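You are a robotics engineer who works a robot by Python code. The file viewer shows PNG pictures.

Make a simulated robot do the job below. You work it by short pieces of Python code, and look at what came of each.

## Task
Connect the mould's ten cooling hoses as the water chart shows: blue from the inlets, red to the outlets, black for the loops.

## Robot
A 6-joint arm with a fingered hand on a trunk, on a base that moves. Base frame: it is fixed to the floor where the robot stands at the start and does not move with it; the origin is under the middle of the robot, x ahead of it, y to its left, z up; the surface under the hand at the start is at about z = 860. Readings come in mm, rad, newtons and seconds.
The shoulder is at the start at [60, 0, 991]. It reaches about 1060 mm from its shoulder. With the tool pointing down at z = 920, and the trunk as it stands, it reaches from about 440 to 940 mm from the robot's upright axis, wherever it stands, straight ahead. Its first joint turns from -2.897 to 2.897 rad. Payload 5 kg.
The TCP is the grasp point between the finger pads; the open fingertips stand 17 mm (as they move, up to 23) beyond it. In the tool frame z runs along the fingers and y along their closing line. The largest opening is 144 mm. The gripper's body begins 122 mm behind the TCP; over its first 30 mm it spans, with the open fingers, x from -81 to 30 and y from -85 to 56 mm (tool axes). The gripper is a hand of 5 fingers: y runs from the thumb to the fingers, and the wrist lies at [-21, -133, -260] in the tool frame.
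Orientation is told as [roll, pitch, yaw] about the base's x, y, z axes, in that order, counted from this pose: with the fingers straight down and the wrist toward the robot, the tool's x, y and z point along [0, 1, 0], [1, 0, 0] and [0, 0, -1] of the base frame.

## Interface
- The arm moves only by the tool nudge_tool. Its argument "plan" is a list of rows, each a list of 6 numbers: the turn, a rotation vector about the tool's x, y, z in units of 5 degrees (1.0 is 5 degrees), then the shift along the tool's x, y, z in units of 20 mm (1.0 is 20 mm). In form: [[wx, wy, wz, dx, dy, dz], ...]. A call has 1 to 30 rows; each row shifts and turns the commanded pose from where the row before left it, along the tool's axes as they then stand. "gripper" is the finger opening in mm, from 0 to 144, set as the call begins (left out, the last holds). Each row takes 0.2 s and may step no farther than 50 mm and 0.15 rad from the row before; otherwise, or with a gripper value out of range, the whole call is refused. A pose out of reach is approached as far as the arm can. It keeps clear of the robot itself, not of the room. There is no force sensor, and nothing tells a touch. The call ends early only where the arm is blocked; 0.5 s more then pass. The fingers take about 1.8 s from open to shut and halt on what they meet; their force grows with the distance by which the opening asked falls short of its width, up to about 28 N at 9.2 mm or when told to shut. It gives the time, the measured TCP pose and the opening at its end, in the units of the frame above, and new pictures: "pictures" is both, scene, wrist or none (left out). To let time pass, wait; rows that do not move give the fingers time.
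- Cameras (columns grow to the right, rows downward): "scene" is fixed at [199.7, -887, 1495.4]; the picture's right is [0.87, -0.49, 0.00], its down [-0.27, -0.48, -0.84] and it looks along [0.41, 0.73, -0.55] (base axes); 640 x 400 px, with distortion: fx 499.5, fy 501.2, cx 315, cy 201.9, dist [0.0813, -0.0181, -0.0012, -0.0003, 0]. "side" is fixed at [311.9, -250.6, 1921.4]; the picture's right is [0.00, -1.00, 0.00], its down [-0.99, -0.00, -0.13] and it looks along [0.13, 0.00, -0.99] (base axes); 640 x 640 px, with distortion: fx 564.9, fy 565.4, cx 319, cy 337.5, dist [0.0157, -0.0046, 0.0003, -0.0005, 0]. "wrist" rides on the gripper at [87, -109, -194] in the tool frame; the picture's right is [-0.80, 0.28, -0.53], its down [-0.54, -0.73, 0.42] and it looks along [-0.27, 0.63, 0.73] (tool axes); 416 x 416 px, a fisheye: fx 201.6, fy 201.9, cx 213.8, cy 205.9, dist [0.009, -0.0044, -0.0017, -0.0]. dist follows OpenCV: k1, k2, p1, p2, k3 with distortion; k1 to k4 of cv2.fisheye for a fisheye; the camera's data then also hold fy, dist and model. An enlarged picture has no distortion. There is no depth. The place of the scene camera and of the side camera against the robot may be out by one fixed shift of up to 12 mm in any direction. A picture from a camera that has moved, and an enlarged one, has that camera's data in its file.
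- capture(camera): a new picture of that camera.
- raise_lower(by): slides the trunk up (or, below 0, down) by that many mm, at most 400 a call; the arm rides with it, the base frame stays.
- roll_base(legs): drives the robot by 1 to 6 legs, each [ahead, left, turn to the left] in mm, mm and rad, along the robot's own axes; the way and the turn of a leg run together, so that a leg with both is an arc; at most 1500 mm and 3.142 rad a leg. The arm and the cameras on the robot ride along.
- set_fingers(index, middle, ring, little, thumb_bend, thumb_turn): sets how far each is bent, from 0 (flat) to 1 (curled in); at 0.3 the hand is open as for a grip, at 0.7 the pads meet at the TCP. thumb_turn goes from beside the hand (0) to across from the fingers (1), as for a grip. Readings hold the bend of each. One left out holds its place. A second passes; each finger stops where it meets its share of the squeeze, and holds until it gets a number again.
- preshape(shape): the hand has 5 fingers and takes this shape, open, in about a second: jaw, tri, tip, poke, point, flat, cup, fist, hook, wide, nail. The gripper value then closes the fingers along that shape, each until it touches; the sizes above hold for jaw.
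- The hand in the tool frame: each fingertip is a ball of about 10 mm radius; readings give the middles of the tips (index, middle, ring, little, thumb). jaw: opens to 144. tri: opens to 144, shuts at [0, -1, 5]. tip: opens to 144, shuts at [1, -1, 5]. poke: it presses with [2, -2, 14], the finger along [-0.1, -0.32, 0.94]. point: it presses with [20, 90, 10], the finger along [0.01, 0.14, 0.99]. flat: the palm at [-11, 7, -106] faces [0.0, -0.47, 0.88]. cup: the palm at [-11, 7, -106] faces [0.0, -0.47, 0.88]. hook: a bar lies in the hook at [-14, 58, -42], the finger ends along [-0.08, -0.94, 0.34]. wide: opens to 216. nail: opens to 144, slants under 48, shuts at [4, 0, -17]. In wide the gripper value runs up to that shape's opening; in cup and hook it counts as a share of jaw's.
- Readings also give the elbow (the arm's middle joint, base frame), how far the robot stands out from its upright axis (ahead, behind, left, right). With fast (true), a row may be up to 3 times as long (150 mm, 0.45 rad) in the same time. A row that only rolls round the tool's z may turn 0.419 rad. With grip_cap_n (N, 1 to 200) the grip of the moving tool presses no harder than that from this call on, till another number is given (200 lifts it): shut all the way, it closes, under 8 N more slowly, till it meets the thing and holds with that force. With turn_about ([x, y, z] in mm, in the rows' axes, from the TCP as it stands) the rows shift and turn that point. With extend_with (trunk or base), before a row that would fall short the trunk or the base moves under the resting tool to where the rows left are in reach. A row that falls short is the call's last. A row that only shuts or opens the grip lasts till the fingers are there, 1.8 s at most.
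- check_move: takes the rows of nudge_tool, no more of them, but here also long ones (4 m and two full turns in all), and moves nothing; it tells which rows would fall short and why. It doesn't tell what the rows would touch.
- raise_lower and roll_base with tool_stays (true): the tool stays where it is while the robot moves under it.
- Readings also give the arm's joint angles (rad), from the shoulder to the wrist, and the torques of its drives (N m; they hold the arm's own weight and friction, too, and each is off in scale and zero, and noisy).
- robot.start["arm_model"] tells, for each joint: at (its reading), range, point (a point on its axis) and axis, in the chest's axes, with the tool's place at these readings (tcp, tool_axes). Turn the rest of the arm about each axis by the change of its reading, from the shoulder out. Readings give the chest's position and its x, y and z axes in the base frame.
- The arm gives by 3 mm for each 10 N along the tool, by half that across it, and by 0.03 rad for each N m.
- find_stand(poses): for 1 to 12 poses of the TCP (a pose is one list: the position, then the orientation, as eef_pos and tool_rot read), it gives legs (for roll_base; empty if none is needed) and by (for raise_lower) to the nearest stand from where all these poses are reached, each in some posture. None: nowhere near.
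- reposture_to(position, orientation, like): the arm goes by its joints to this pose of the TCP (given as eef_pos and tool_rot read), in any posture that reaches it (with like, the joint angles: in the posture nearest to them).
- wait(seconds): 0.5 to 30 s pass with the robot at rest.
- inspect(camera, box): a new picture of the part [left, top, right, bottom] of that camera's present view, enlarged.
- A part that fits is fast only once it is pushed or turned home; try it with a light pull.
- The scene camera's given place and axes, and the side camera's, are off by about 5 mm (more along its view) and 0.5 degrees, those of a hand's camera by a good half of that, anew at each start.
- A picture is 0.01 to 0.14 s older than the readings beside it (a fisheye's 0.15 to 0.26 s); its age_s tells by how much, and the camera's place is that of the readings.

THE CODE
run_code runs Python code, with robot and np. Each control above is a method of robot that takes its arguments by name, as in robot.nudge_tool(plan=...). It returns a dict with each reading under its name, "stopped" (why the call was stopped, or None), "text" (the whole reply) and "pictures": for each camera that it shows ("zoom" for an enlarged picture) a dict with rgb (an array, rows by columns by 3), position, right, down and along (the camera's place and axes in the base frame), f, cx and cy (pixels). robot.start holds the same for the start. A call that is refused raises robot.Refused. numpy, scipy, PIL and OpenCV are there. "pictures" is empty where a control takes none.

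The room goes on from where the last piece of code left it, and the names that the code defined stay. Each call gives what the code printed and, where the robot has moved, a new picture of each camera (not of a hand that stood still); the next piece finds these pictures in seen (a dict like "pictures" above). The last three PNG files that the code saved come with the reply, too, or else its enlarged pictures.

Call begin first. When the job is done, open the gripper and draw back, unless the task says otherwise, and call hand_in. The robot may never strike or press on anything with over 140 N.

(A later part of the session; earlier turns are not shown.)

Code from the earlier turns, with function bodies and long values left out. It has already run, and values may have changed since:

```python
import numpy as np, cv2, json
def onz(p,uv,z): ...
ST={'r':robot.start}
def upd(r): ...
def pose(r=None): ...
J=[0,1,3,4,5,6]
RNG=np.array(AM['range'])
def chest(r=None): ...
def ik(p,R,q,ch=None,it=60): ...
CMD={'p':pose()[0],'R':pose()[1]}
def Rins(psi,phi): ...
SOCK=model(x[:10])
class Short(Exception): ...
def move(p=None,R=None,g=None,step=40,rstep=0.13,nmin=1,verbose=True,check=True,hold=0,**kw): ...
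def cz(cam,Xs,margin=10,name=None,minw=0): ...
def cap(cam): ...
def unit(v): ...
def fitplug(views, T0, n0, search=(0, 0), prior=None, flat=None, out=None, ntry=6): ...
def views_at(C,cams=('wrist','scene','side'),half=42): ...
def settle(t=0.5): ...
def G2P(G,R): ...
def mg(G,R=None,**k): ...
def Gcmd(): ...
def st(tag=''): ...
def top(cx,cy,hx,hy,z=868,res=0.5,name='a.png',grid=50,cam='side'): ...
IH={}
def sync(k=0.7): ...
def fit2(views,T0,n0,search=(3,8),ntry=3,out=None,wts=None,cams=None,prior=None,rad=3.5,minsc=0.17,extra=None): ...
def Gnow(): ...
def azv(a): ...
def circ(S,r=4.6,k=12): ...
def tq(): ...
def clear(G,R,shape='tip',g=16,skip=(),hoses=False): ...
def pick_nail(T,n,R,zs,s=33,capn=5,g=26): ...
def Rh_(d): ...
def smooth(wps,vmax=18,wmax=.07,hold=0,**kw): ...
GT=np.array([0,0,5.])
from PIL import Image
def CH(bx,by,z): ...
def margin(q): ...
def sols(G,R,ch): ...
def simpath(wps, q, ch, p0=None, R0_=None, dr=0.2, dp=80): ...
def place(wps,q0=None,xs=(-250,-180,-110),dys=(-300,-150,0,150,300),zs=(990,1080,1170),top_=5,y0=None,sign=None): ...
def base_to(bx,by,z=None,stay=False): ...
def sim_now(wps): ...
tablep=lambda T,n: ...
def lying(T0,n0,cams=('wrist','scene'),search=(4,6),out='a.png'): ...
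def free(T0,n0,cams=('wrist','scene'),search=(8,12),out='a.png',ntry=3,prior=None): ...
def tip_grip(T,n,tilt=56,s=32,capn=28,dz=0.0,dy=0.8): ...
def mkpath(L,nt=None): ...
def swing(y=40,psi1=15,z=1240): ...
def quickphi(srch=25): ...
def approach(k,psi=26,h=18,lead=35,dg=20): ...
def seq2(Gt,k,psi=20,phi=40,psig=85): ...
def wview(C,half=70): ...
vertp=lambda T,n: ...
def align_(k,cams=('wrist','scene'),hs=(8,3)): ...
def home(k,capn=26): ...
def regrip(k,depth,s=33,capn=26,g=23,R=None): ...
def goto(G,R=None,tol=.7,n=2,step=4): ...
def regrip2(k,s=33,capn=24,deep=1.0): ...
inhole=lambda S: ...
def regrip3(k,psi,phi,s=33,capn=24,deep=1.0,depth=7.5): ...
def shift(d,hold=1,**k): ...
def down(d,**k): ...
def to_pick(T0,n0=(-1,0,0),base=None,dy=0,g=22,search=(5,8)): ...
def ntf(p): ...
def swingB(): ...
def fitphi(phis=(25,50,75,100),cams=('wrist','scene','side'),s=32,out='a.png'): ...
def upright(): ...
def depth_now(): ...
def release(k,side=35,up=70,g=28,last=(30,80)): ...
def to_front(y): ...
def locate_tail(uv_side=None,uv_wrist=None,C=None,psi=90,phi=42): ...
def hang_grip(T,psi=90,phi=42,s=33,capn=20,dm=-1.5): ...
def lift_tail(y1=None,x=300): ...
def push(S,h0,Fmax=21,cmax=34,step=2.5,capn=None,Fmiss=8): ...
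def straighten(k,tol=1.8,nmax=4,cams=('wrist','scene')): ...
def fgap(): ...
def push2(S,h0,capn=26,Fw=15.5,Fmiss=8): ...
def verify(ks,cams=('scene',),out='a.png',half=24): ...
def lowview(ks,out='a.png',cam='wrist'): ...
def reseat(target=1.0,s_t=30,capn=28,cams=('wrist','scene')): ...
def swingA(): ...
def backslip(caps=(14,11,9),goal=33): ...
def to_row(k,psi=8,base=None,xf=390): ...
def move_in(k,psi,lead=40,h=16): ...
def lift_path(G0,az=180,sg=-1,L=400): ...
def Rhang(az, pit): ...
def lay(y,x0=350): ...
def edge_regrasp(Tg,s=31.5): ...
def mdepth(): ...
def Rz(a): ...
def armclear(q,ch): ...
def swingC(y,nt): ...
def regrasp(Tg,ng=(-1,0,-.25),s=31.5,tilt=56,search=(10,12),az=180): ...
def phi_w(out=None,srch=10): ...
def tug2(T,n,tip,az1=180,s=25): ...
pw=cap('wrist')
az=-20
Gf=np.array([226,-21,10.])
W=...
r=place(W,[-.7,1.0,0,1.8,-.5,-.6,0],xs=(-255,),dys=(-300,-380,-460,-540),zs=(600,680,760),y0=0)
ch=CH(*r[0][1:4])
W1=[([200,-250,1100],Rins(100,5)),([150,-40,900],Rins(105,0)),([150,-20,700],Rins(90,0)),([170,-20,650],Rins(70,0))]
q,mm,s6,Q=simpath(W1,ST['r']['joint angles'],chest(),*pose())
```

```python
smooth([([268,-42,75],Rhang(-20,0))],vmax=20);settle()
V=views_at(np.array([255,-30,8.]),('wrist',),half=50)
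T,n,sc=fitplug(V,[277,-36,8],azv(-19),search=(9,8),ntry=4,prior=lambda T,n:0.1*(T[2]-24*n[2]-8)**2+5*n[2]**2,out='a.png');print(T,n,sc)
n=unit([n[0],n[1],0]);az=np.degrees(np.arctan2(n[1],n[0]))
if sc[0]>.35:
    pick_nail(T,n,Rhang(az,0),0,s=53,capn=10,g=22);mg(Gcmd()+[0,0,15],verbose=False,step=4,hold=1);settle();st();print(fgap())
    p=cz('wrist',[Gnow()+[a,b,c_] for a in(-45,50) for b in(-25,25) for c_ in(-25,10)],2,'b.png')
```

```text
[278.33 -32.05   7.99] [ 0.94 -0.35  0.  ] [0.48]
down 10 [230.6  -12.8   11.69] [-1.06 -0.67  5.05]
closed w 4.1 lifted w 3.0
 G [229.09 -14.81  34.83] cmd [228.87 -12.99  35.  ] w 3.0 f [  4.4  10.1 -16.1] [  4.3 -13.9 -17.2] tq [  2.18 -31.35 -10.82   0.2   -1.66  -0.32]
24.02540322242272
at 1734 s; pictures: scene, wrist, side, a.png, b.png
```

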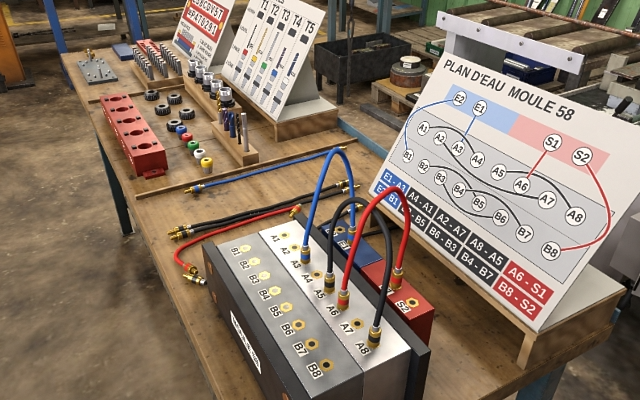

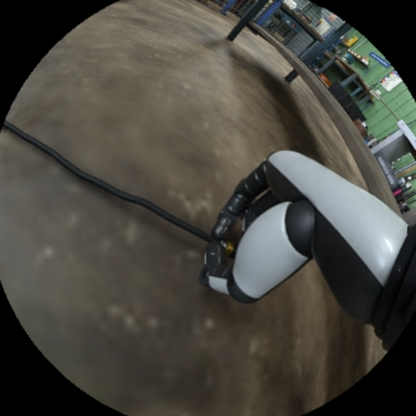

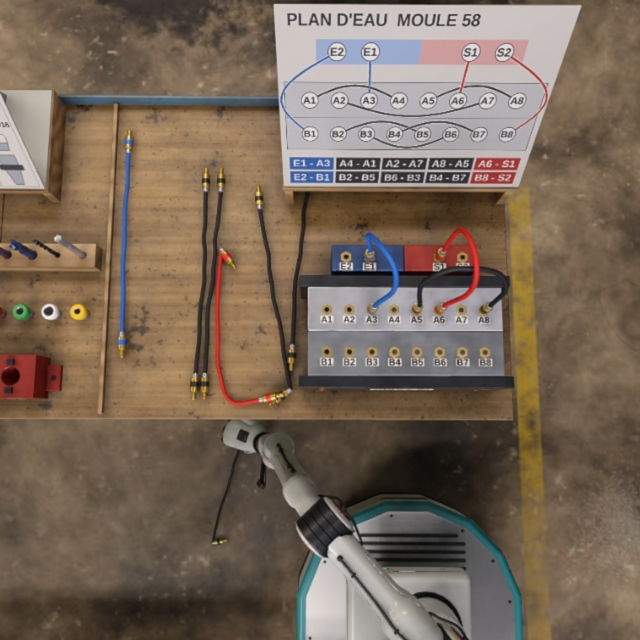

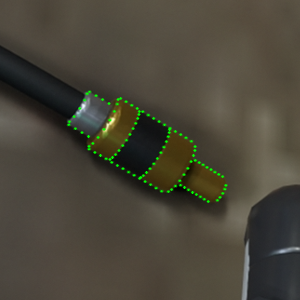

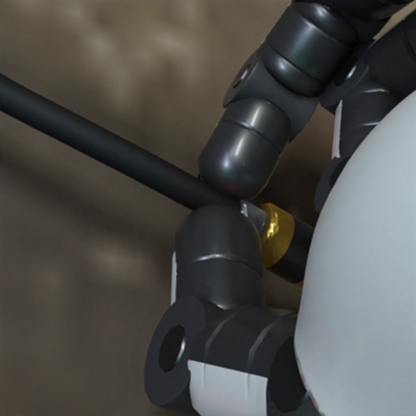

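```python
Gf=Gcmd()-[0,0,25];az=-20
W=[(Gf+[-5,2,40],Rhang(az,15)),(Gf+[-15,5,100],Rhang(az+8,33)),(Gf+[-35,20,180],Rhang(az+22,52)),(Gf+[-70,45,280],Rhang(az+40,68)),(Gf+[-100,70,380],Rhang(az+55,80)),(Gf+[-110,90,480],Rhang(az+62,86))]
assert sim_now(W);smooth(W,vmax=12,wmax=.05);settle();print(fgap())
if fgap()>22:
    for by in(248,246): r_=upd(robot.raise_lower(by=by));print(r_['stopped'],r_['chest position'],fgap())
    settle();CMD['p'],CMD['R']=pose();st()
def lay2(y):
    return [([640,y,1290],Rhang(290,80)),([640,y,1256],Rhang(280,78)),([605,y,1245],Rhang(268,74)),([545,y,1220],Rhang(250,64)),([460,y,1150],Rhang(225,48)),([370,y,1030],Rhang(200,28)),([315,y,920],Rhang(183,10)),([296,y,872],Rhang(180,0))]
r=place(lay2(25),[.3,.5,0,1.5,0.5,-1.2,-1.0],xs=(-200,-100,-30),dys=(250,400,550),zs=(1100,1175),y0=0)
```

```text
sim margin 0.38 s6 0.39 [-0.99  0.71  2.18  0.04 -1.54 -0.98]
25.353697955130727
None [-248.7, -514.5, 922.0] 25.353697955130727
None [-249.1, -514.8, 1170.2] 25.353697955130727
 G [119.29  77.03 983.32] cmd [118.24  77.62 983.64] w 3.0 f [  4.5  11.5 -15.8] [  4.1 -13.8 -17.4] tq [  1.77 -25.22  -9.87   0.19  -2.66  -0.29]
  0.45 base(-30,550,1175) m0.51 s6 0.38 [ 0.71  0.32  1.7  -0.34 -0.39 -0.97] [ 1.02  0.57  2.06  1.51 -0.38 -0.85]
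  0.43 base(-100,550,1175) m0.46 s6 0.36 [ 0.63  0.47  1.49 -0.19 -0.29 -1.15] [ 0.9   0.64  1.92  1.8  -0.45 -1.02]
  0.30 base(-200,400,1175) m0.30 s6 0.57 [ 0.33  0.52  1.41  0.94 -0.36 -2.16] [ 0.53  0.6   2.    2.03 -0.66 -0.8 ]
  0.30 base(-100,400,1175) m0.30 s6 0.58 [ 0.4   0.27  1.77  0.6  -0.42 -1.8 ] [ 0.66  0.46  2.27  1.69 -0.58 -0.59]
  0.29 base(-100,400,1100) m0.29 s6 0.51 [ 0.4   0.21  1.66  0.91 -0.26 -2.21] [ 0.66  0.26  2.28  2.02 -0.61 -0.96]
at 1754 s; pictures: scene, wrist, side
```

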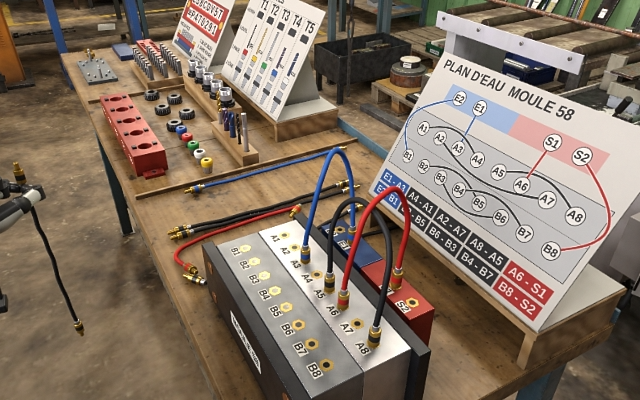

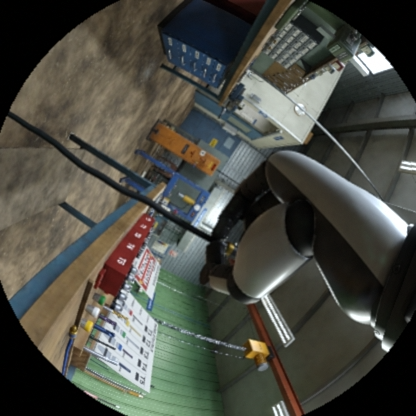

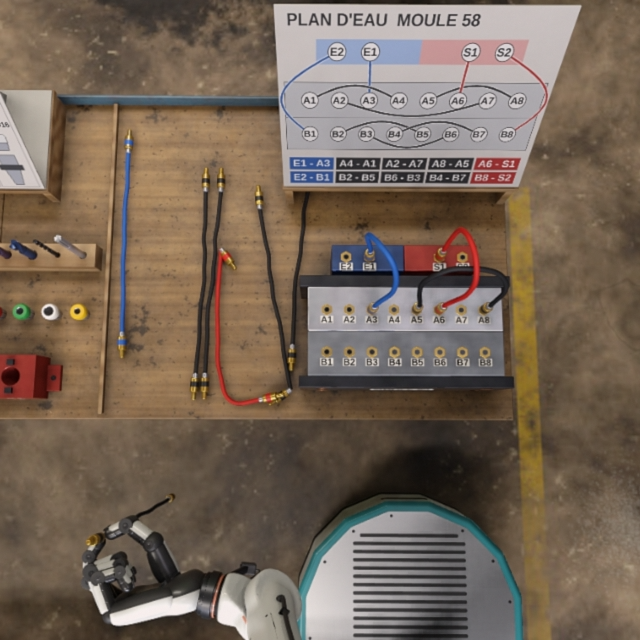

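```python
import time
st()
```

```text
 G [119.29  77.03 983.32] cmd [118.24  77.62 983.64] w 3.0 f [  4.5  11.5 -15.8] [  4.1 -13.8 -17.4] tq [  1.77 -25.22  -9.87   0.19  -2.66  -0.29]
at 1754 s; pictures: none, as the robot has not moved
```

```python
ps=cap('scene');Image.fromarray(cv2.resize(ps['rgb'],None,fx=1.6,fy=1.6,interpolation=cv2.INTER_CUBIC)).save('b.png')
top(560,-60,340,260,res=0.6,name='a.png')
```

```text
at 1758 s; pictures: b.png, a.png
```

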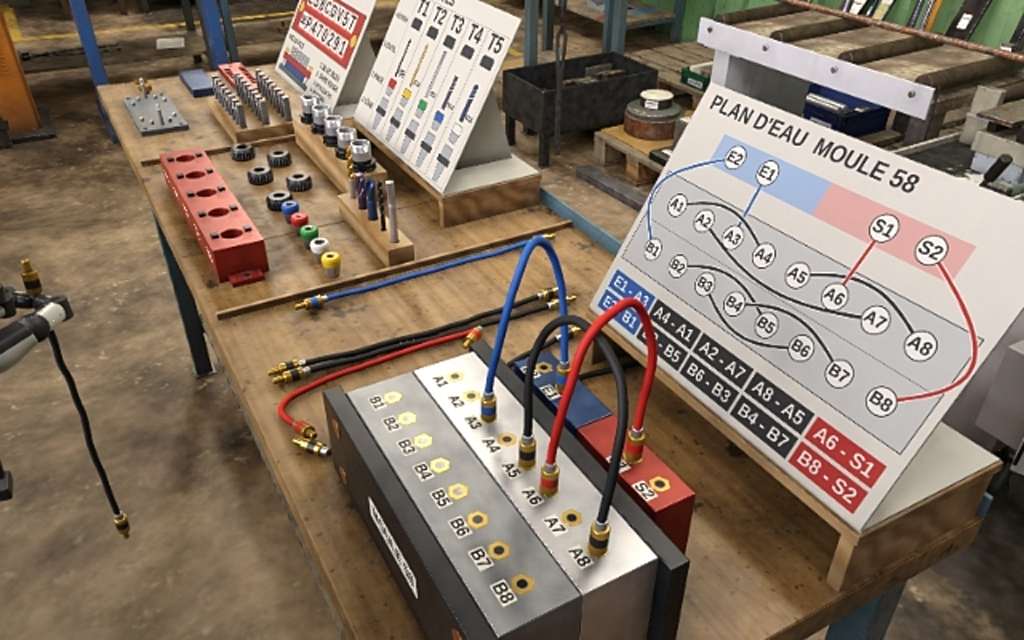

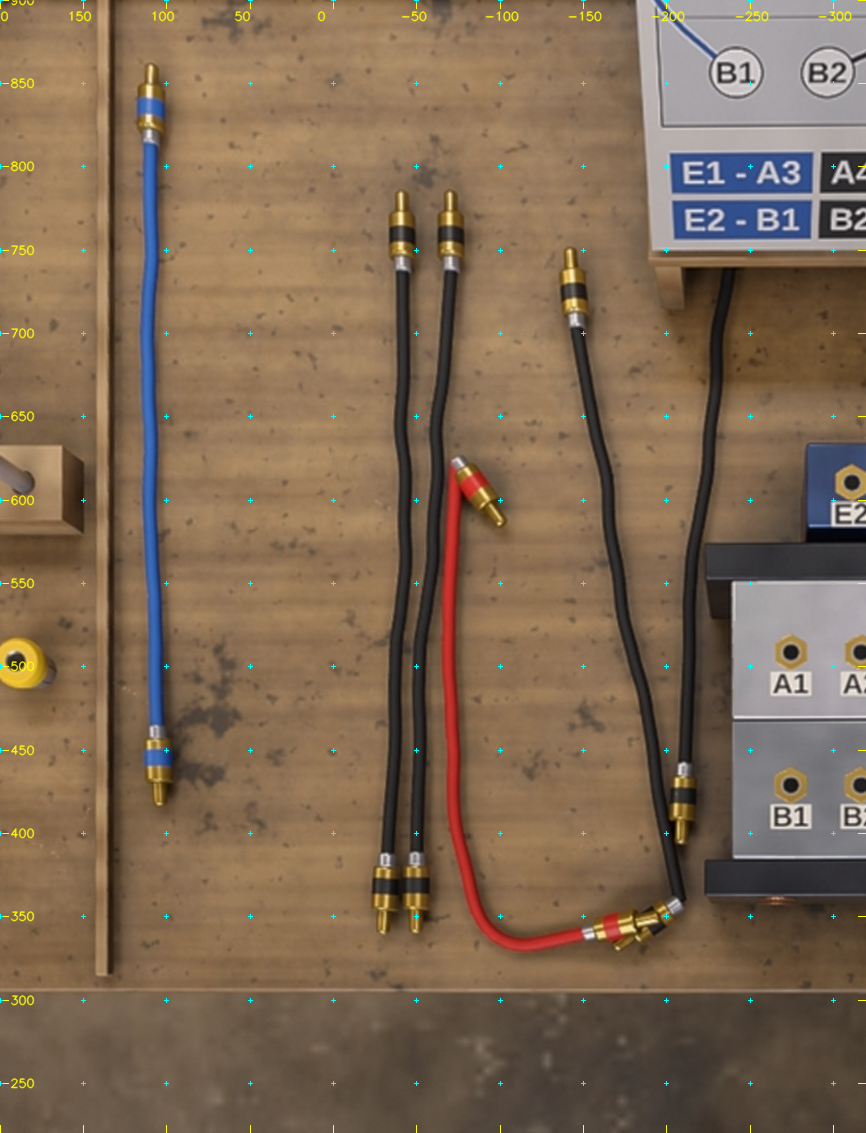

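```python
print(ST['r']['joint angles'],ST['r']['robot x, y, heading'],ST['r']['chest position'],GT)
qn=np.array(ST['r']['joint angles'])
W=[([130,60,1150],Rhang(42,86)),([180,20,1330],Rhang(35,86)),([400,-100,1400],Rhang(10,86))]
q1,mm,s6,Q=simpath(W,qn,chest(),*pose());print(mm,s6,np.round(q1[J],2))
for by,az in((-350,-5),(-200,-20),(-50,-40),(100,-60),(220,-80)):
    p_=G2P(np.array([430,-120,1400.]),Rhang(az,86));q1,e=ik(p_,Rhang(az,86),q1,CH(-220,by,1170),it=60);print(by,az,e,np.round(q1[J],2),margin(q1))
S=SOCK['A2']
def Wh(S,az):
    return [(S+[0,0,430],Rhang(az,86)),(S+[0,0,380],Rhang(az,86))]
for az in(-90,-80):
    print(az);res=place(Wh(S,az),q0=q1,xs=(-250,-170,-90),dys=(300,450,600),zs=(1170,),top_=4)
```

```text
[-0.988, 0.703, 0.0, 2.189, 0.037, -1.536, -0.979] [-252.4, -517.9, -0.005] [-249.1, -514.8, 1170.2] [  4.   0. -17.]
0.2773099372130261 0.3952720980441346 [-0.58  0.01  1.85 -0.72 -0.4  -0.65]
-350 -5 2.5729243743224294e-05 [-0.34 -0.24  2.1  -0.67 -0.37 -0.71] 0.1639038973122956
-200 -20 1.2955704516203679e-05 [-0.12 -0.35  2.2  -0.61 -0.33 -0.78] 0.049949604857775665
-50 -40 1.0349641357805911e-05 [ 0.05 -0.35  2.2   0.07 -0.25 -1.47] 0.049555770500708474
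100 -60 1.6256555943443843e-05 [ 0.21 -0.23  2.09  0.76 -0.35 -2.08] 0.1743963130785536
220 -80 1.73781591778219e-07 [ 0.29 -0.02  1.89  1.28 -0.59 -2.42] 0.3799196063679393
-90
  0.49 base(-90,289,1170) m0.63 s6 0.41 [ 0.75  0.23  1.58  0.83 -0.3  -2.19] [ 0.75  0.26  1.67  0.64 -0.41 -1.93]
  0.48 base(-170,139,1170) m0.48 s6 0.68 [ 0.42  0.19  1.64  1.39 -0.62 -2.52] [ 0.42  0.22  1.73  1.24 -0.68 -2.31]
  0.48 base(-170,-10,1170) m0.48 s6 0.99 [ 0.12  0.08  1.78  1.63 -0.96 -2.51] [ 0.12  0.11  1.86  1.54 -0.99 -2.34]
  0.44 base(-170,289,1170) m0.44 s6 0.41 [ 0.65  0.41  1.34  1.24 -0.34 -2.56] [ 0.65  0.43  1.43  0.97 -0.41 -2.25]
-80
  0.52 base(-170,139,1170) m0.52 s6 0.48 [ 0.5   0.12  1.72  0.96 -0.38 -2.26] [ 0.5   0.15  1.81  0.77 -0.48 -2.01]
  0.50 base(-250,139,1170) m0.50 s6 0.48 [ 0.43  0.32  1.46  1.22 -0.41 -2.51] [ 0.43  0.35  1.55  1.   -0.48 -2.23]
  0.46 base(-250,-10,1170) m0.46 s6 0.76 [ 0.17  0.2   1.63  1.47 -0.71 -2.54] [ 0.17  0.23  1.72  1.34 -0.76 -2.35]
  0.45 base(-90,289,1170) m0.61 s6 0.38 [ 0.84  0.21  1.62 -0.36 -0.25 -1.06] [ 0.84  0.24  1.7  -0.18 -0.38 -1.18]
at 1758 s; pictures: none, as the robot has not moved
```

```python
W=[([130,60,1150],Rhang(42,84)),([180,20,1330],Rhang(35,76)),([430,-120,1400],Rhang(0,68))]
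q1,mm,s6,Q=simpath(W,qn,chest(),*pose());print(mm,s6,np.round(q1[J],2))
for by,az in((-350,-15),(-200,-30),(-50,-50),(100,-70),(220,-80)):
    p_=G2P(np.array([430,-120,1400.]),Rhang(az,68));q1,e=ik(p_,Rhang(az,68),q1,CH(-220,by,1170),it=60);print(by,az,e,np.round(q1[J],2),margin(q1))
def Rheld(nose,zdir):
    # nose: direction of the held plug's nose; zdir: about where the fingers point
    xt=-unit(nose);z=unit(np.array(zdir,float)-xt*(np.array(zdir,float)@xt));return np.array([xt,np.cross(z,xt),z]).T
def Wlay(S,az=-85):
    P0=S+[0,0,41];y=S[1];W=[(S+[0,0,430],Rhang(az,68)),(S+[0,0,380],Rhang(az,68))]
    for th,nz,dn in((25,12,.5),(50,40,.7),(75,72,1.0),(97,100,1.3)):
        t=np.radians(th);a=np.radians(nz)
        W.append((P0+320*np.array([-np.sin(t),0,np.cos(t)]),Rheld([-np.sin(a),0.1,np.cos(a)],[0.0,-1,-dn])))
    W.append((np.array([215,y,880.]),Rheld([-.7,0,-.7],[.4,-1,-.6])))
    return W
W=Wlay(S)
for w in W: print(np.round(w[0]),clear(*w,'tip',16))
res=place(W,q0=q1,xs=(-250,-170,-90),dys=(300,450,600),zs=(1100,1170),top_=6)
```

```text
0.2635173207874302 0.24436182811490323 [-0.58  0.08  1.59 -2.6  -0.26  1.37]
-350 -15 0.28563381984936326 [-0.43 -0.19  1.88 -2.86 -0.22  1.91] 0.0
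-200 -30 0.5151119761823704 [-0.22 -0.3   1.95 -2.86 -0.27  2.16] 0.0
-50 -50 0.9192532024732818 [-0.06 -0.28  1.84 -2.86 -0.46  2.61] 0.0
100 -70 1.1246054807538262 [ 0.11 -0.16  1.65 -2.86 -0.67  2.85] 0.0
220 -80 1.1065906764232893 [ 0.3  -0.01  1.51 -2.86 -0.65  2.83] 0.0
[ 490. -310. 1401.] {'chart': 375, 'A3': 376, 'E1': 382}
[ 490. -310. 1351.] {'A3': 326, 'E1': 333, 'A5': 337}
[ 354. -310. 1302.] {'mould': 225, 'A3': 300, 'table': 305}
[ 244. -310. 1218.] {'mould': 183, 'rack': 245, 'table': 245}
[ 180. -310. 1095.] {'mould': 169, 'table': 229, 'rack': 234}
[ 172. -310.  973.] {'table': 144, 'mould': 150, 'rack': 223}
[ 215. -310.  880.] {'table': 61, 'mould': 115, 'rack': 181}
at 1758 s; pictures: none, as the robot has not moved
```

```python
W=[([130,60,1150],Rhang(42,86)),([180,20,1320],Rhang(30,87)),([400,-100,1320],Rhang(-10,87)),([430,-120,1320],Rhang(-45,86))]
q1,mm,s6,Q=simpath(W,qn,chest(),*pose());print(mm,s6,[np.round(q_[J],2) for q_ in Q])
for by,az in((-200,-45),(-200,-75),(50,-75),(50,-88),(150,-88)):
    p_=G2P(np.array([430,-120,1320.]),Rhang(az,80));q1,e=ik(p_,Rhang(az,80),q1,CH(-220,by,1170),it=60);print(by,az,e,np.round(q1[J],2),margin(q1))
W=Wlay(S,-88)
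res=place(W,q0=q1,xs=(-250,-170,-90),dys=(150,300,450,600),zs=(1100,1170),top_=6)
```

```text
0.2773099372130261 0.5483326860077509 [array([-0.94,  0.24,  2.29, -0.23, -1.14, -0.92]), array([-0.92, -0.11,  2.2 , -0.35, -0.61, -0.94]), array([-0.78,  0.12,  1.94,  0.8 , -0.62, -1.93]), array([-0.93,  0.46,  1.47,  1.79, -1.27, -2.37])]
-200 -45 2.9825584377417857e-06 [-0.43 -0.18  2.19  1.35 -0.72 -2.28] 0.2211383288455618
-200 -75 3.1764805066903156e-08 [-0.6   0.16  1.82  1.99 -1.45 -2.23] 0.5552226837437106
50 -75 8.745334068333709e-07 [-0.06 -0.07  2.08  1.51 -0.87 -2.31] 0.3282354592723039
50 -88 1.1373152008286167e-06 [-0.14  0.07  1.93  1.79 -1.19 -2.29] 0.4691117881944108
150 -88 2.847789537888677e-07 [ 0.09  0.06  1.93  1.6  -0.95 -2.33] 0.4622857209376145
  0.15 base(-250,-160,1170) m0.15 s6 1.11 [-0.12  0.27  1.36  2.21 -1.15 -2.73] [-0.33  1.11  2.    2.56 -1.96  1.39]
  0.11 base(-250,-160,1100) m0.11 s6 1.17 [-0.12  0.3   1.15  2.34 -1.23 -2.9 ] [-0.33  0.91  2.13  2.58 -2.    1.34]
  0.05 base(-250,-10,1170) m0.05 s6 0.79 [ 0.16  0.28  1.35  2.19 -0.84 -2.95] [ 0.06  1.1   2.06  2.16 -1.94  1.43]
  0.01 base(-170,-160,1170) m0.01 s6 1.12 [-0.14  0.04  1.65  2.18 -1.15 -2.66] [-0.42  1.1   2.19  2.6  -1.85  1.51]
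  -1.00 base(-170,-160,1100) m-1.00 s6 0.00 [-0.14  0.05  1.46  2.3  -1.22 -2.83] [-0.39  0.15  2.57  2.63 -1.79  0.39]
  -1.00 base(-170,-10,1170) m-1.00 s6 0.00 [ 0.19  0.05  1.63  2.13 -0.79 -2.91] [ 0.13  0.3   2.57  2.07 -1.62  0.22]
at 1758 s; pictures: none, as the robot has not moved
```

```python
print(RNG[J])
def Wlay(S,az=-85,pit=80,dns=(.3,.5,.8,1.1),zf=(.4,-1,-.6)):
    P0=S+[0,0,41];y=S[1];W=[(S+[0,0,430],Rhang(az,pit)),(S+[0,0,380],Rhang(az,pit))]
    for (th,nz),dn in zip(((25,12),(50,40),(75,72),(97,100)),dns):
        t=np.radians(th);a=np.radians(nz)
        W.append((P0+320*np.array([-np.sin(t),0,np.cos(t)]),Rheld([-np.sin(a),0.0,np.cos(a)],[0.0,-1,-dn])))
    W.append((np.array([215,y,880.]),Rheld([-.7,0,-.7],zf)))
    return W
for az,pit in((-88,82),(-88,76)):
  for dns in((.3,.5,.8,1.1),(.1,.2,.4,.6)):
    print(az,pit,dns);res=place(Wlay(S,az,pit,dns),q0=q1,xs=(-255,-190),dys=(200,320,440,560),zs=(1175,),top_=3)
```

```text
[[-2.86  2.86]
 [-1.47  2.06]
 [ 0.03  2.57]
 [-2.86  2.86]
 [-2.86  2.86]
 [-3.    3.  ]]
-88 82 (0.3, 0.5, 0.8, 1.1)
  0.23 base(-190,249,1175) m0.23 s6 0.38 [ 0.6   0.38  1.35  1.49 -0.33 -2.77] [ 0.75  1.14  1.91  1.43 -1.85  1.3 ]
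  0.23 base(-255,129,1175) m0.23 s6 0.62 [ 0.36  0.39  1.34  1.66 -0.6  -2.77] [ 0.42  1.13  1.94  1.79 -1.9   1.33]
  0.17 base(-255,-110,1175) m0.17 s6 1.11 [-0.06  0.28  1.5   1.86 -1.1  -2.59] [-0.2   1.12  2.01  2.43 -1.95  1.41]
-88 82 (0.1, 0.2, 0.4, 0.6)
  0.23 base(-190,249,1175) m0.23 s6 0.38 [ 0.6   0.38  1.35  1.49 -0.33 -2.77] [ 0.75  1.14  1.91  1.43 -1.85  1.3 ]
  0.23 base(-255,129,1175) m0.23 s6 0.62 [ 0.36  0.39  1.34  1.66 -0.6  -2.77] [ 0.42  1.13  1.94  1.79 -1.9   1.33]
  0.16 base(-255,9,1175) m0.16 s6 0.86 [ 0.16  0.3   1.47  1.74 -0.84 -2.66] [ 0.12  1.12  2.03  2.11 -1.94  1.42]
-88 76 (0.3, 0.5, 0.8, 1.1)
  0.17 base(-255,-110,1175) m0.17 s6 1.05 [-0.05  0.27  1.44  1.99 -1.07 -2.67] [-0.2   1.12  2.01  2.43 -1.95  1.41]
  0.16 base(-255,9,1175) m0.16 s6 0.80 [ 0.17  0.29  1.41  1.92 -0.81 -2.8 ] [ 0.12  1.12  2.03  2.11 -1.94  1.42]
  0.11 base(-190,129,1175) m0.11 s6 0.52 [ 0.42  0.21  1.52  1.81 -0.52 -2.89] [ 0.49  1.11  2.1   1.76 -1.99  1.5 ]
-88 76 (0.1, 0.2, 0.4, 0.6)
  0.16 base(-255,9,1175) m0.16 s6 0.80 [ 0.17  0.29  1.41  1.92 -0.81 -2.8 ] [ 0.12  1.12  2.03  2.11 -1.94  1.42]
  0.16 base(-255,-110,1175) m0.16 s6 1.05 [-0.05  0.27  1.44  1.99 -1.07 -2.67] [-0.2   1.12  2.01  2.43 -1.95  1.41]
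  0.10 base(-190,129,1175) m0.10 s6 0.52 [ 0.42  0.21  1.52  1.81 -0.52 -2.89] [ 0.49  1.11  2.1   1.76 -1.99  1.5 ]
at 1758 s; pictures: none, as the robot has not moved
```

```python
W=[([130,60,1150],Rhang(42,86)),([180,20,1320],Rhang(30,87)),([400,-100,1320],Rhang(-10,87)),([430,-120,1320],Rhang(-45,86))]
assert sim_now(W);smooth(W,vmax=16,wmax=.05);settle(1);st();print(fgap())
base_to(-255,-200,None,True)
W=[([430,-120,1320],Rhang(-75,84))];assert sim_now(W);smooth(W,vmax=16,wmax=.05)
base_to(-255,60,None,True);st();print(fgap())
```

```text
sim margin 0.28 s6 0.55 [-0.93  0.46  1.47  1.79 -1.27 -2.37]
 G [ 430.05 -122.21 1320.26] cmd [ 430. -120. 1320.] w 2.6 f [  4.5  11.5 -15.8] [  4.1 -13.8 -17.4] tq [  1.68 -28.35 -17.71  -3.23  -2.02  -0.22]
25.353697955130727
base [-253.3, -194.6, -0.0] None [-0.4, -0.08, 0.0, 2.147, 1.168, -0.784, -2.138]
chest [-253.5, -197.7, 1169.4] G [ 429.77 -120.89 1321.08] q [-0.4  -0.08  2.15  1.17 -0.78 -2.14]
sim margin 0.42 s6 1.02 [-0.56  0.24  1.75  1.92 -1.45 -2.24]
base [-258.9, 59.9, 0.007] None [-0.04, 0.033, 0.0, 2.005, 1.41, -0.897, -2.241]
chest [-255.4, 56.4, 1168.9] G [ 428.71 -121.62 1319.14] q [-0.04  0.03  2.    1.41 -0.9  -2.24]
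 G [ 428.71 -121.62 1319.14] cmd [ 430.86 -120.97 1319.55] w 2.6 f [  4.7   9.3 -16.4] [  4.1 -13.8 -17.4] tq [  2.32 -19.26 -18.16  -2.2   -2.3   -0.22]
23.129418496797538
at 1793 s; pictures: scene, wrist, side
```

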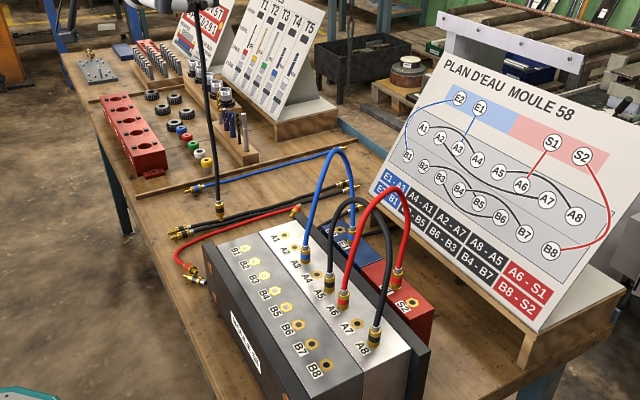

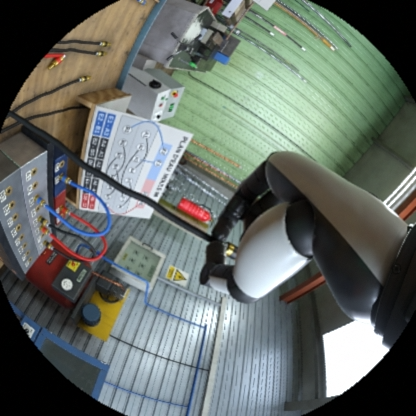

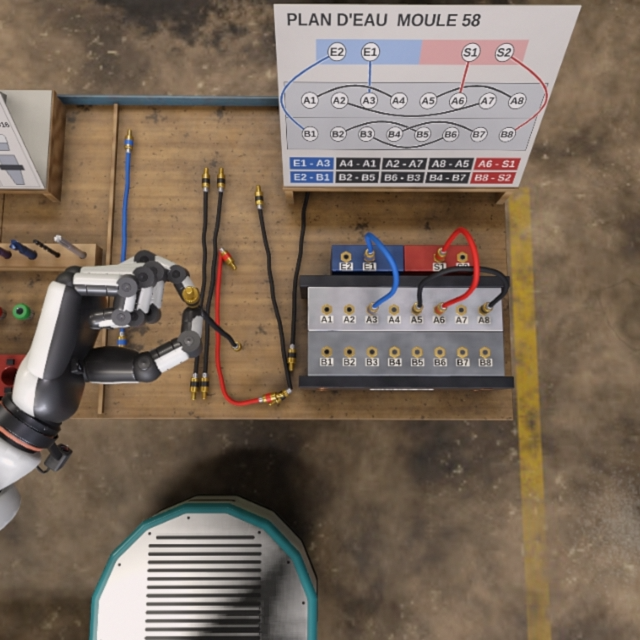

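```python
W=[([430,-120,1400],Rhang(-88,82))];assert sim_now(W);smooth(W,vmax=12,wmax=.04);settle(2)
ps=cap('side');pc=cap('scene');G=Gnow();print(G)
C=G+[0,-10,-365]
V=views_at(C,('scene','side'),half=50)
T,n,sc=fit2(V,C-[0,0,24],[0,0,-1],search=(14,4),ntry=4,prior=vertp,wts=[1,1],out='a.png');print(T,n,sc,T-G)
```

```text
sim margin 0.46 s6 1.02 [-0.12  0.11  1.69  1.87 -1.17 -2.53]
[ 427.   -119.26 1400.14]
[ 424.1  -113.08 1007.11] [-0.01 -0.02 -1.  ] ([0.57, 0.42], [0.2, 0.2]) [  -2.89    6.18 -393.03]
at 1798 s; pictures: scene, wrist, side, a.png
```

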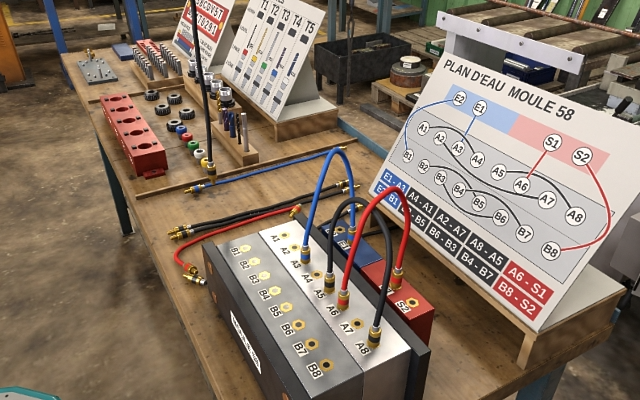

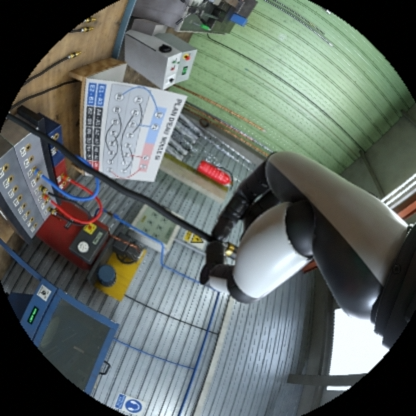

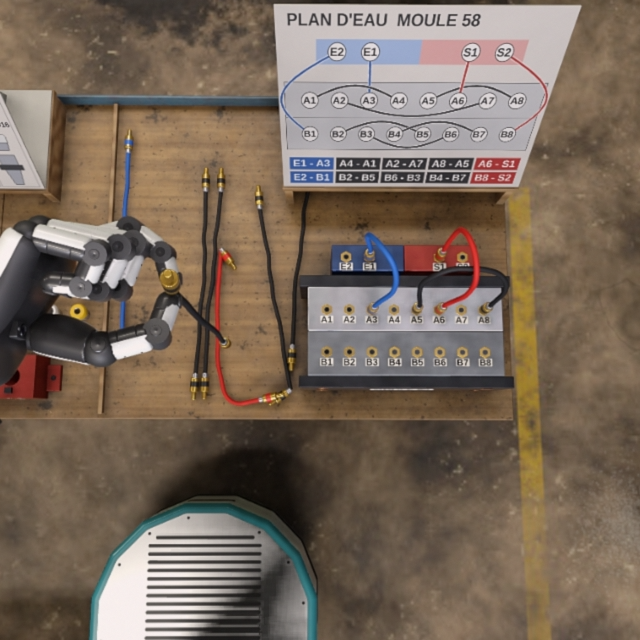

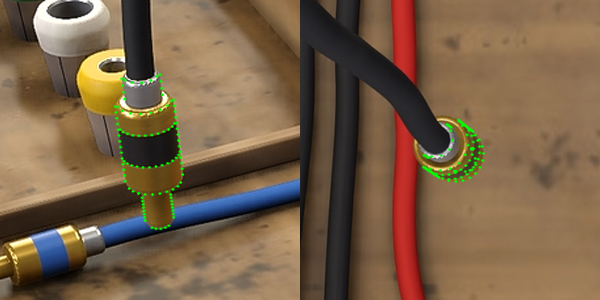

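```python
HO=T-G;S=SOCK['A2']
W=[(S+[0,0,30]-HO,None),(S+[0,0,10]-HO,None)];assert sim_now(W);smooth(W,vmax=8,wmax=.04);settle(2)
def hmeas(S,T0=None,search=(4,3),out='a.png',cams=('scene','side'),prior=vertp):
    T0=Gnow()+HO if T0 is None else np.array(T0,float)
    V=views_at(T0+[0,0,18],cams,half=40)
    T,n,sc=fit2(V,T0,[0,0,-1],search=search,ntry=3,prior=prior,wts=[1]*len(V),out=out,rad=2,extra=circ(S))
    print('tip-S',np.round(T-S,1),'n',np.round(n,3),sc,'HO',np.round(T-Gnow(),1));IH['V']=V;return T,n,sc
T,n,sc=hmeas(S);T,n,sc=hmeas(S)
```

```text
sim margin 0.29 s6 0.73 [ 0.25  0.34  1.46  1.63 -0.74 -2.63]
tip-S [-2.7  3.8  4.7] n [-0.02 -0.03 -1.  ] ([0.71, 0.38], [2.1, 2.1]) HO [  -3.6    9.7 -396.9]
tip-S [-2.9  7.5  9.1] n [-0.01  0.02 -1.  ] ([0.7, 0.5], [0.8, 0.8]) HO [  -3.9   13.3 -392.5]
at 1809 s; pictures: scene, wrist, side, a.png
```

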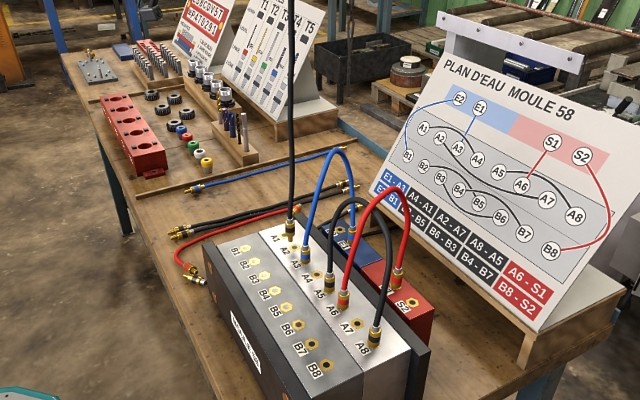

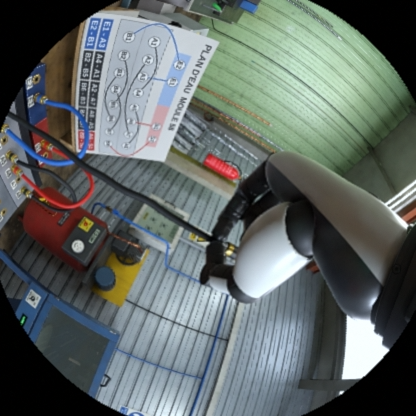

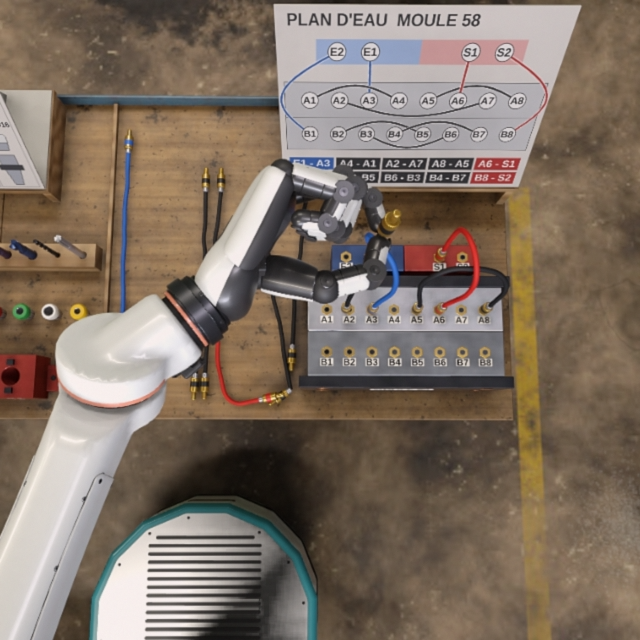

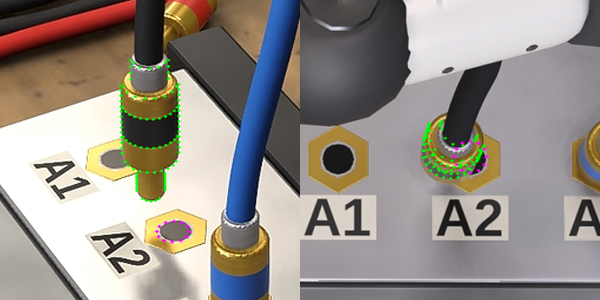

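```python
settle(15)
for i in range(4):
    T,n,sc=hmeas(S,T0=S+[-3,6,9]);upd(robot.wait(seconds=0.5))
```

```text
tip-S [-2.1  0.6  9.1] n [-0.02 -0.02 -1.  ] ([0.69, 0.5], [0.8, 0.8]) HO [  -3.     6.5 -392.5]
tip-S [-2.1  0.2  8.9] n [-0.02 -0.04 -1.  ] ([0.69, 0.48], [0.8, 0.8]) HO [  -3.     6.  -392.6]
tip-S [-2.   0.7  9. ] n [-0.01 -0.02 -1.  ] ([0.7, 0.47], [0.8, 0.8]) HO [  -2.9    6.6 -392.6]
tip-S [-2.2  0.6  9. ] n [-0.02 -0.02 -1.  ] ([0.69, 0.5], [0.8, 0.8]) HO [  -3.1    6.5 -392.5]
at 1826 s; pictures: scene, wrist, side, a.png
```

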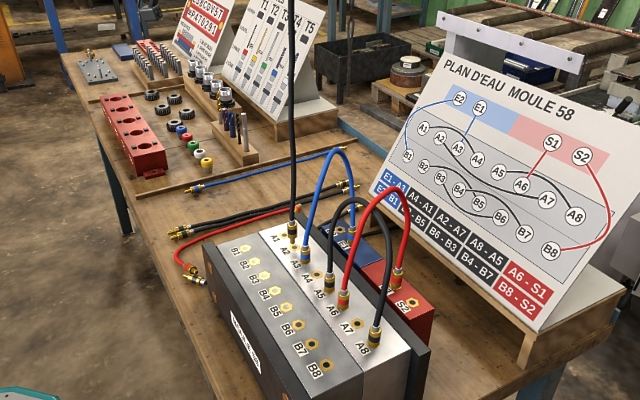

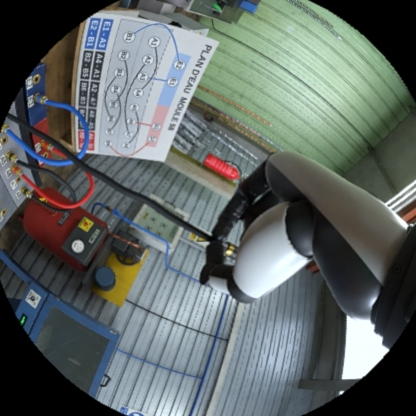

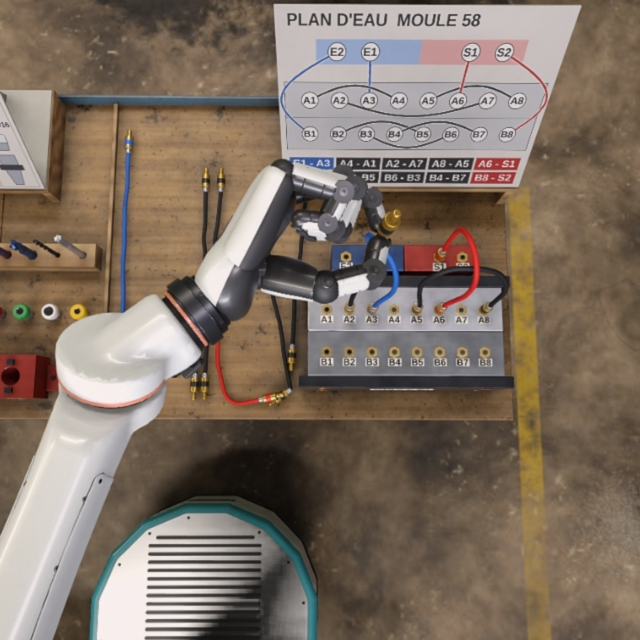

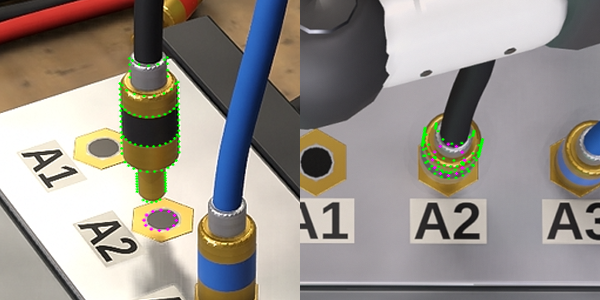

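```python
def creep(d,n=6):
    d=np.array(d,float);row=list(map(float,np.r_[0,0,0,CMD['R'].T@d/20/n]));r=upd(robot.nudge_tool(plan=[row]*n));CMD['p']=CMD['p']+d
    if r['stopped']: CMD['p'],CMD['R']=pose();raise Short('STOPPED '+str(r['stopped']))
creep([2.1,-0.5,-6]);settle(8)
for i in range(2):
    T,n,sc=hmeas(S,T0=S+[0,0,3],search=(2,2));upd(robot.wait(seconds=0.5))
```

```text
tip-S [0.5 1.1 3.2] n [ 0. -0. -1.] ([0.71, 0.48], [0.7, 0.7]) HO [  -1.2    6.6 -392.6]
tip-S [-0.   0.4  3.3] n [-0.01 -0.02 -1.  ] ([0.7, 0.52], [0.7, 0.7]) HO [  -1.6    5.9 -392.5]
at 1837 s; pictures: scene, wrist, side, a.png
```

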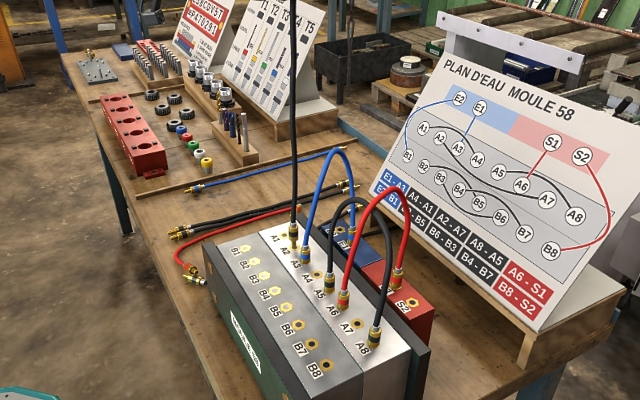

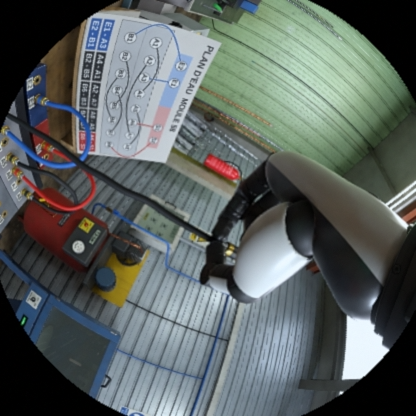

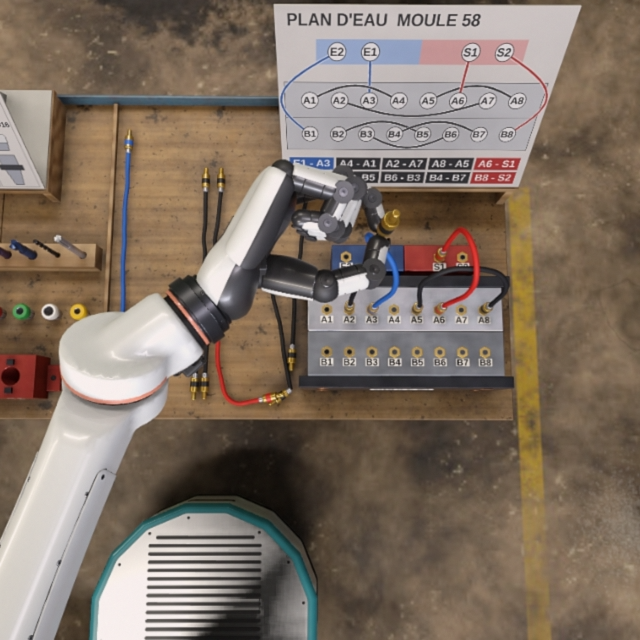

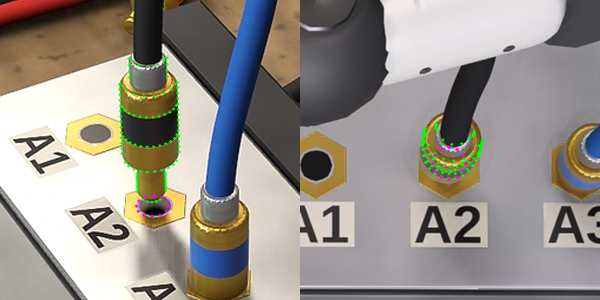

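```python
creep([-0.2,-0.6,-9],n=8);settle(1.5)
T,n,sc=hmeas(S,T0=S+[0,0,-4],search=(4,5),prior=None)
```

```text
tip-S [-0.2 -0.5 -2.3] n [ 0.15 -0.12 -0.98] ([0.67, 0.47], [0.1, 0.1]) HO [  -1.9    6.5 -389.6]
at 1840 s; pictures: scene, wrist, side, a.png
```

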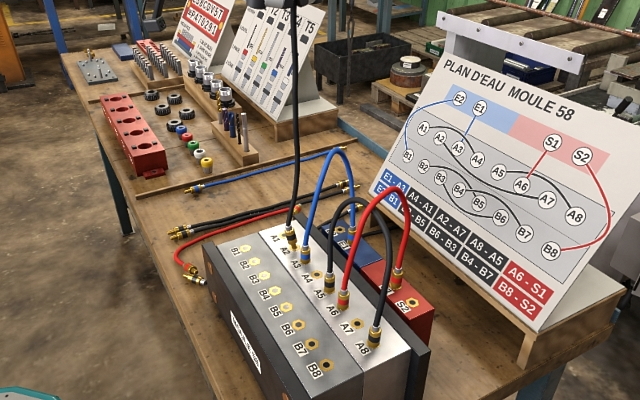

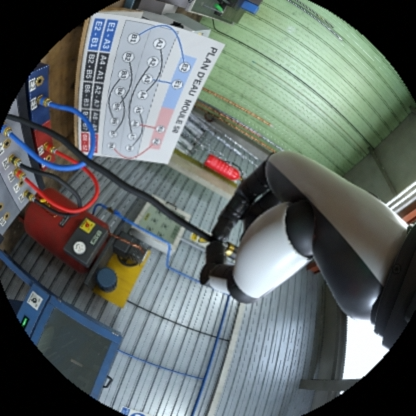

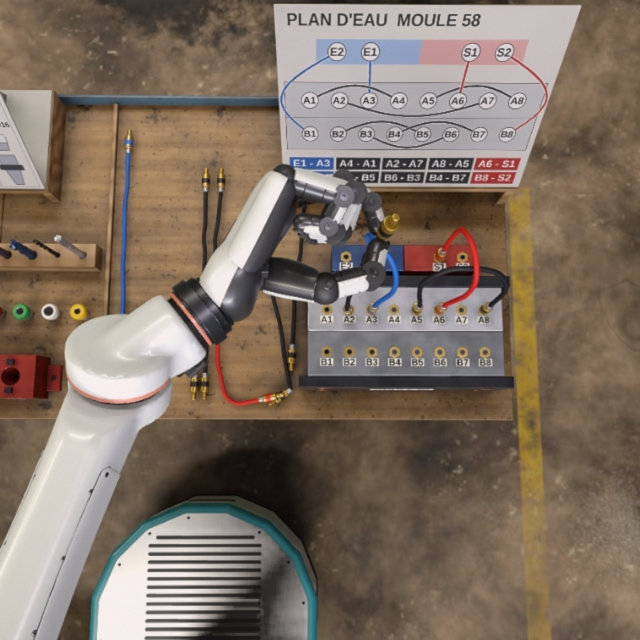

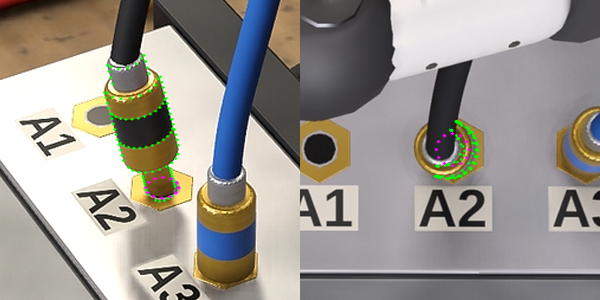

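```python
creep([0,0,3.0],n=4);settle(2)
T,n,sc=hmeas(S,T0=S+[0,0,-2],search=(2,5),prior=None);print(Gnow())
for i in range(3):
    creep([0,0,-1.0],n=3);settle(1)
    T,n,sc=hmeas(S,T0=S+[0,0,-2.5],search=(2,5),prior=None);print(Gnow())
```

```text
tip-S [-0.3 -0.1 -2.4] n [ 0.11 -0.08 -0.99] ([0.69, 0.58], [0.3, 0.3]) HO [  -2.4    6.9 -391.1]
[ 491.7  -317.46 1360.04]
tip-S [ 1.2  1.5 -2.9] n [ 0.12 -0.05 -0.99] ([0.69, 0.58], [0.4, 0.4]) HO [  -0.9    8.4 -391.6]
[ 491.7  -317.46 1360.04]
tip-S [ 0.   0.1 -2.3] n [ 0.16 -0.1  -0.98] ([0.69, 0.48], [0.2, 0.2]) HO [  -2.6    6.6 -390.3]
[ 492.21 -317.03 1359.34]
tip-S [ 0.2  0.2 -1.8] n [ 0.17 -0.08 -0.98] ([0.69, 0.47], [0.2, 0.2]) HO [  -2.8    7.  -389.8]
[ 492.61 -317.23 1359.44]
at 1849 s; pictures: scene, wrist, side, a.png
```

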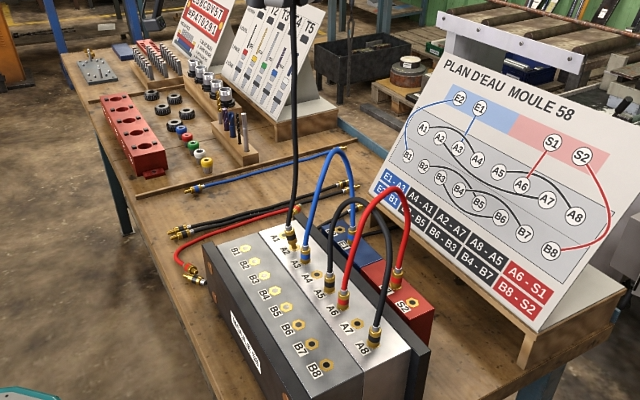

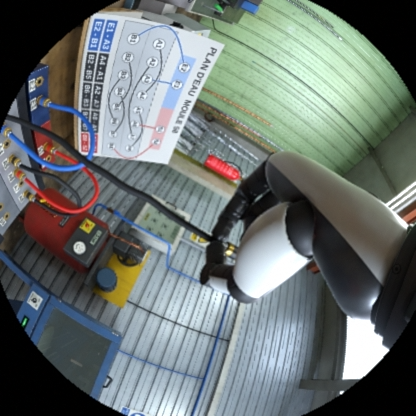

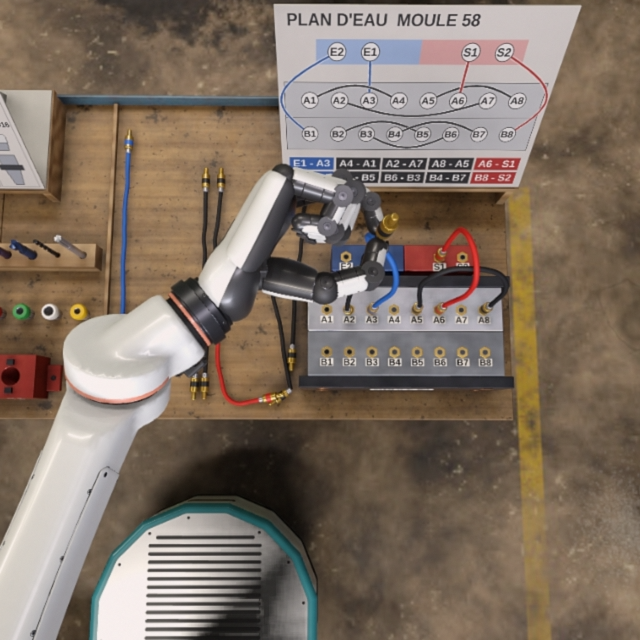

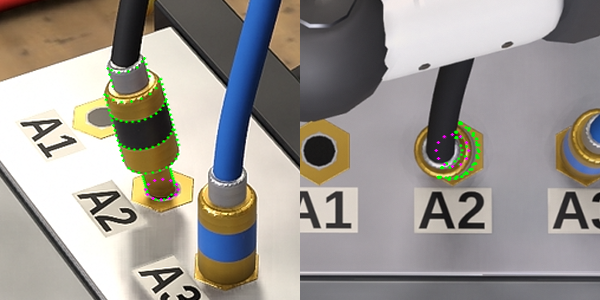

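```python
for i in range(3):
    creep([0,0,2.5 if i==0 else 1.5],n=3);settle(1.5)
    T,n,sc=hmeas(S,T0=S+[0,0,-2],search=(2,5),prior=None);print(Gnow(),Gcmd())
```

```text
tip-S [ 1.7  2.5 -2.5] n [ 0.15 -0.01 -0.99] ([0.65, 0.5], [0.6, 0.6]) HO [  -0.4    8.7 -392.4]
[ 491.71 -316.73 1361.34] [ 494.38 -317.77 1361.9 ]
tip-S [ 0.4 -0.  -1.5] n [-0.01 -0.02 -1.  ] ([0.69, 0.49], [0.4, 0.4]) HO [  -1.8    5.7 -392.9]
[ 491.81 -316.23 1362.84] [ 494.38 -317.77 1363.4 ]
tip-S [0.4 1.  0.2] n [-0.01 -0.01 -1.  ] ([0.7, 0.49], [0.6, 0.6]) HO [  -2.2    7.5 -393.3]
[ 492.21 -317.03 1364.94] [ 494.38 -317.77 1364.9 ]
at 1858 s; pictures: scene, wrist, side, a.png
```

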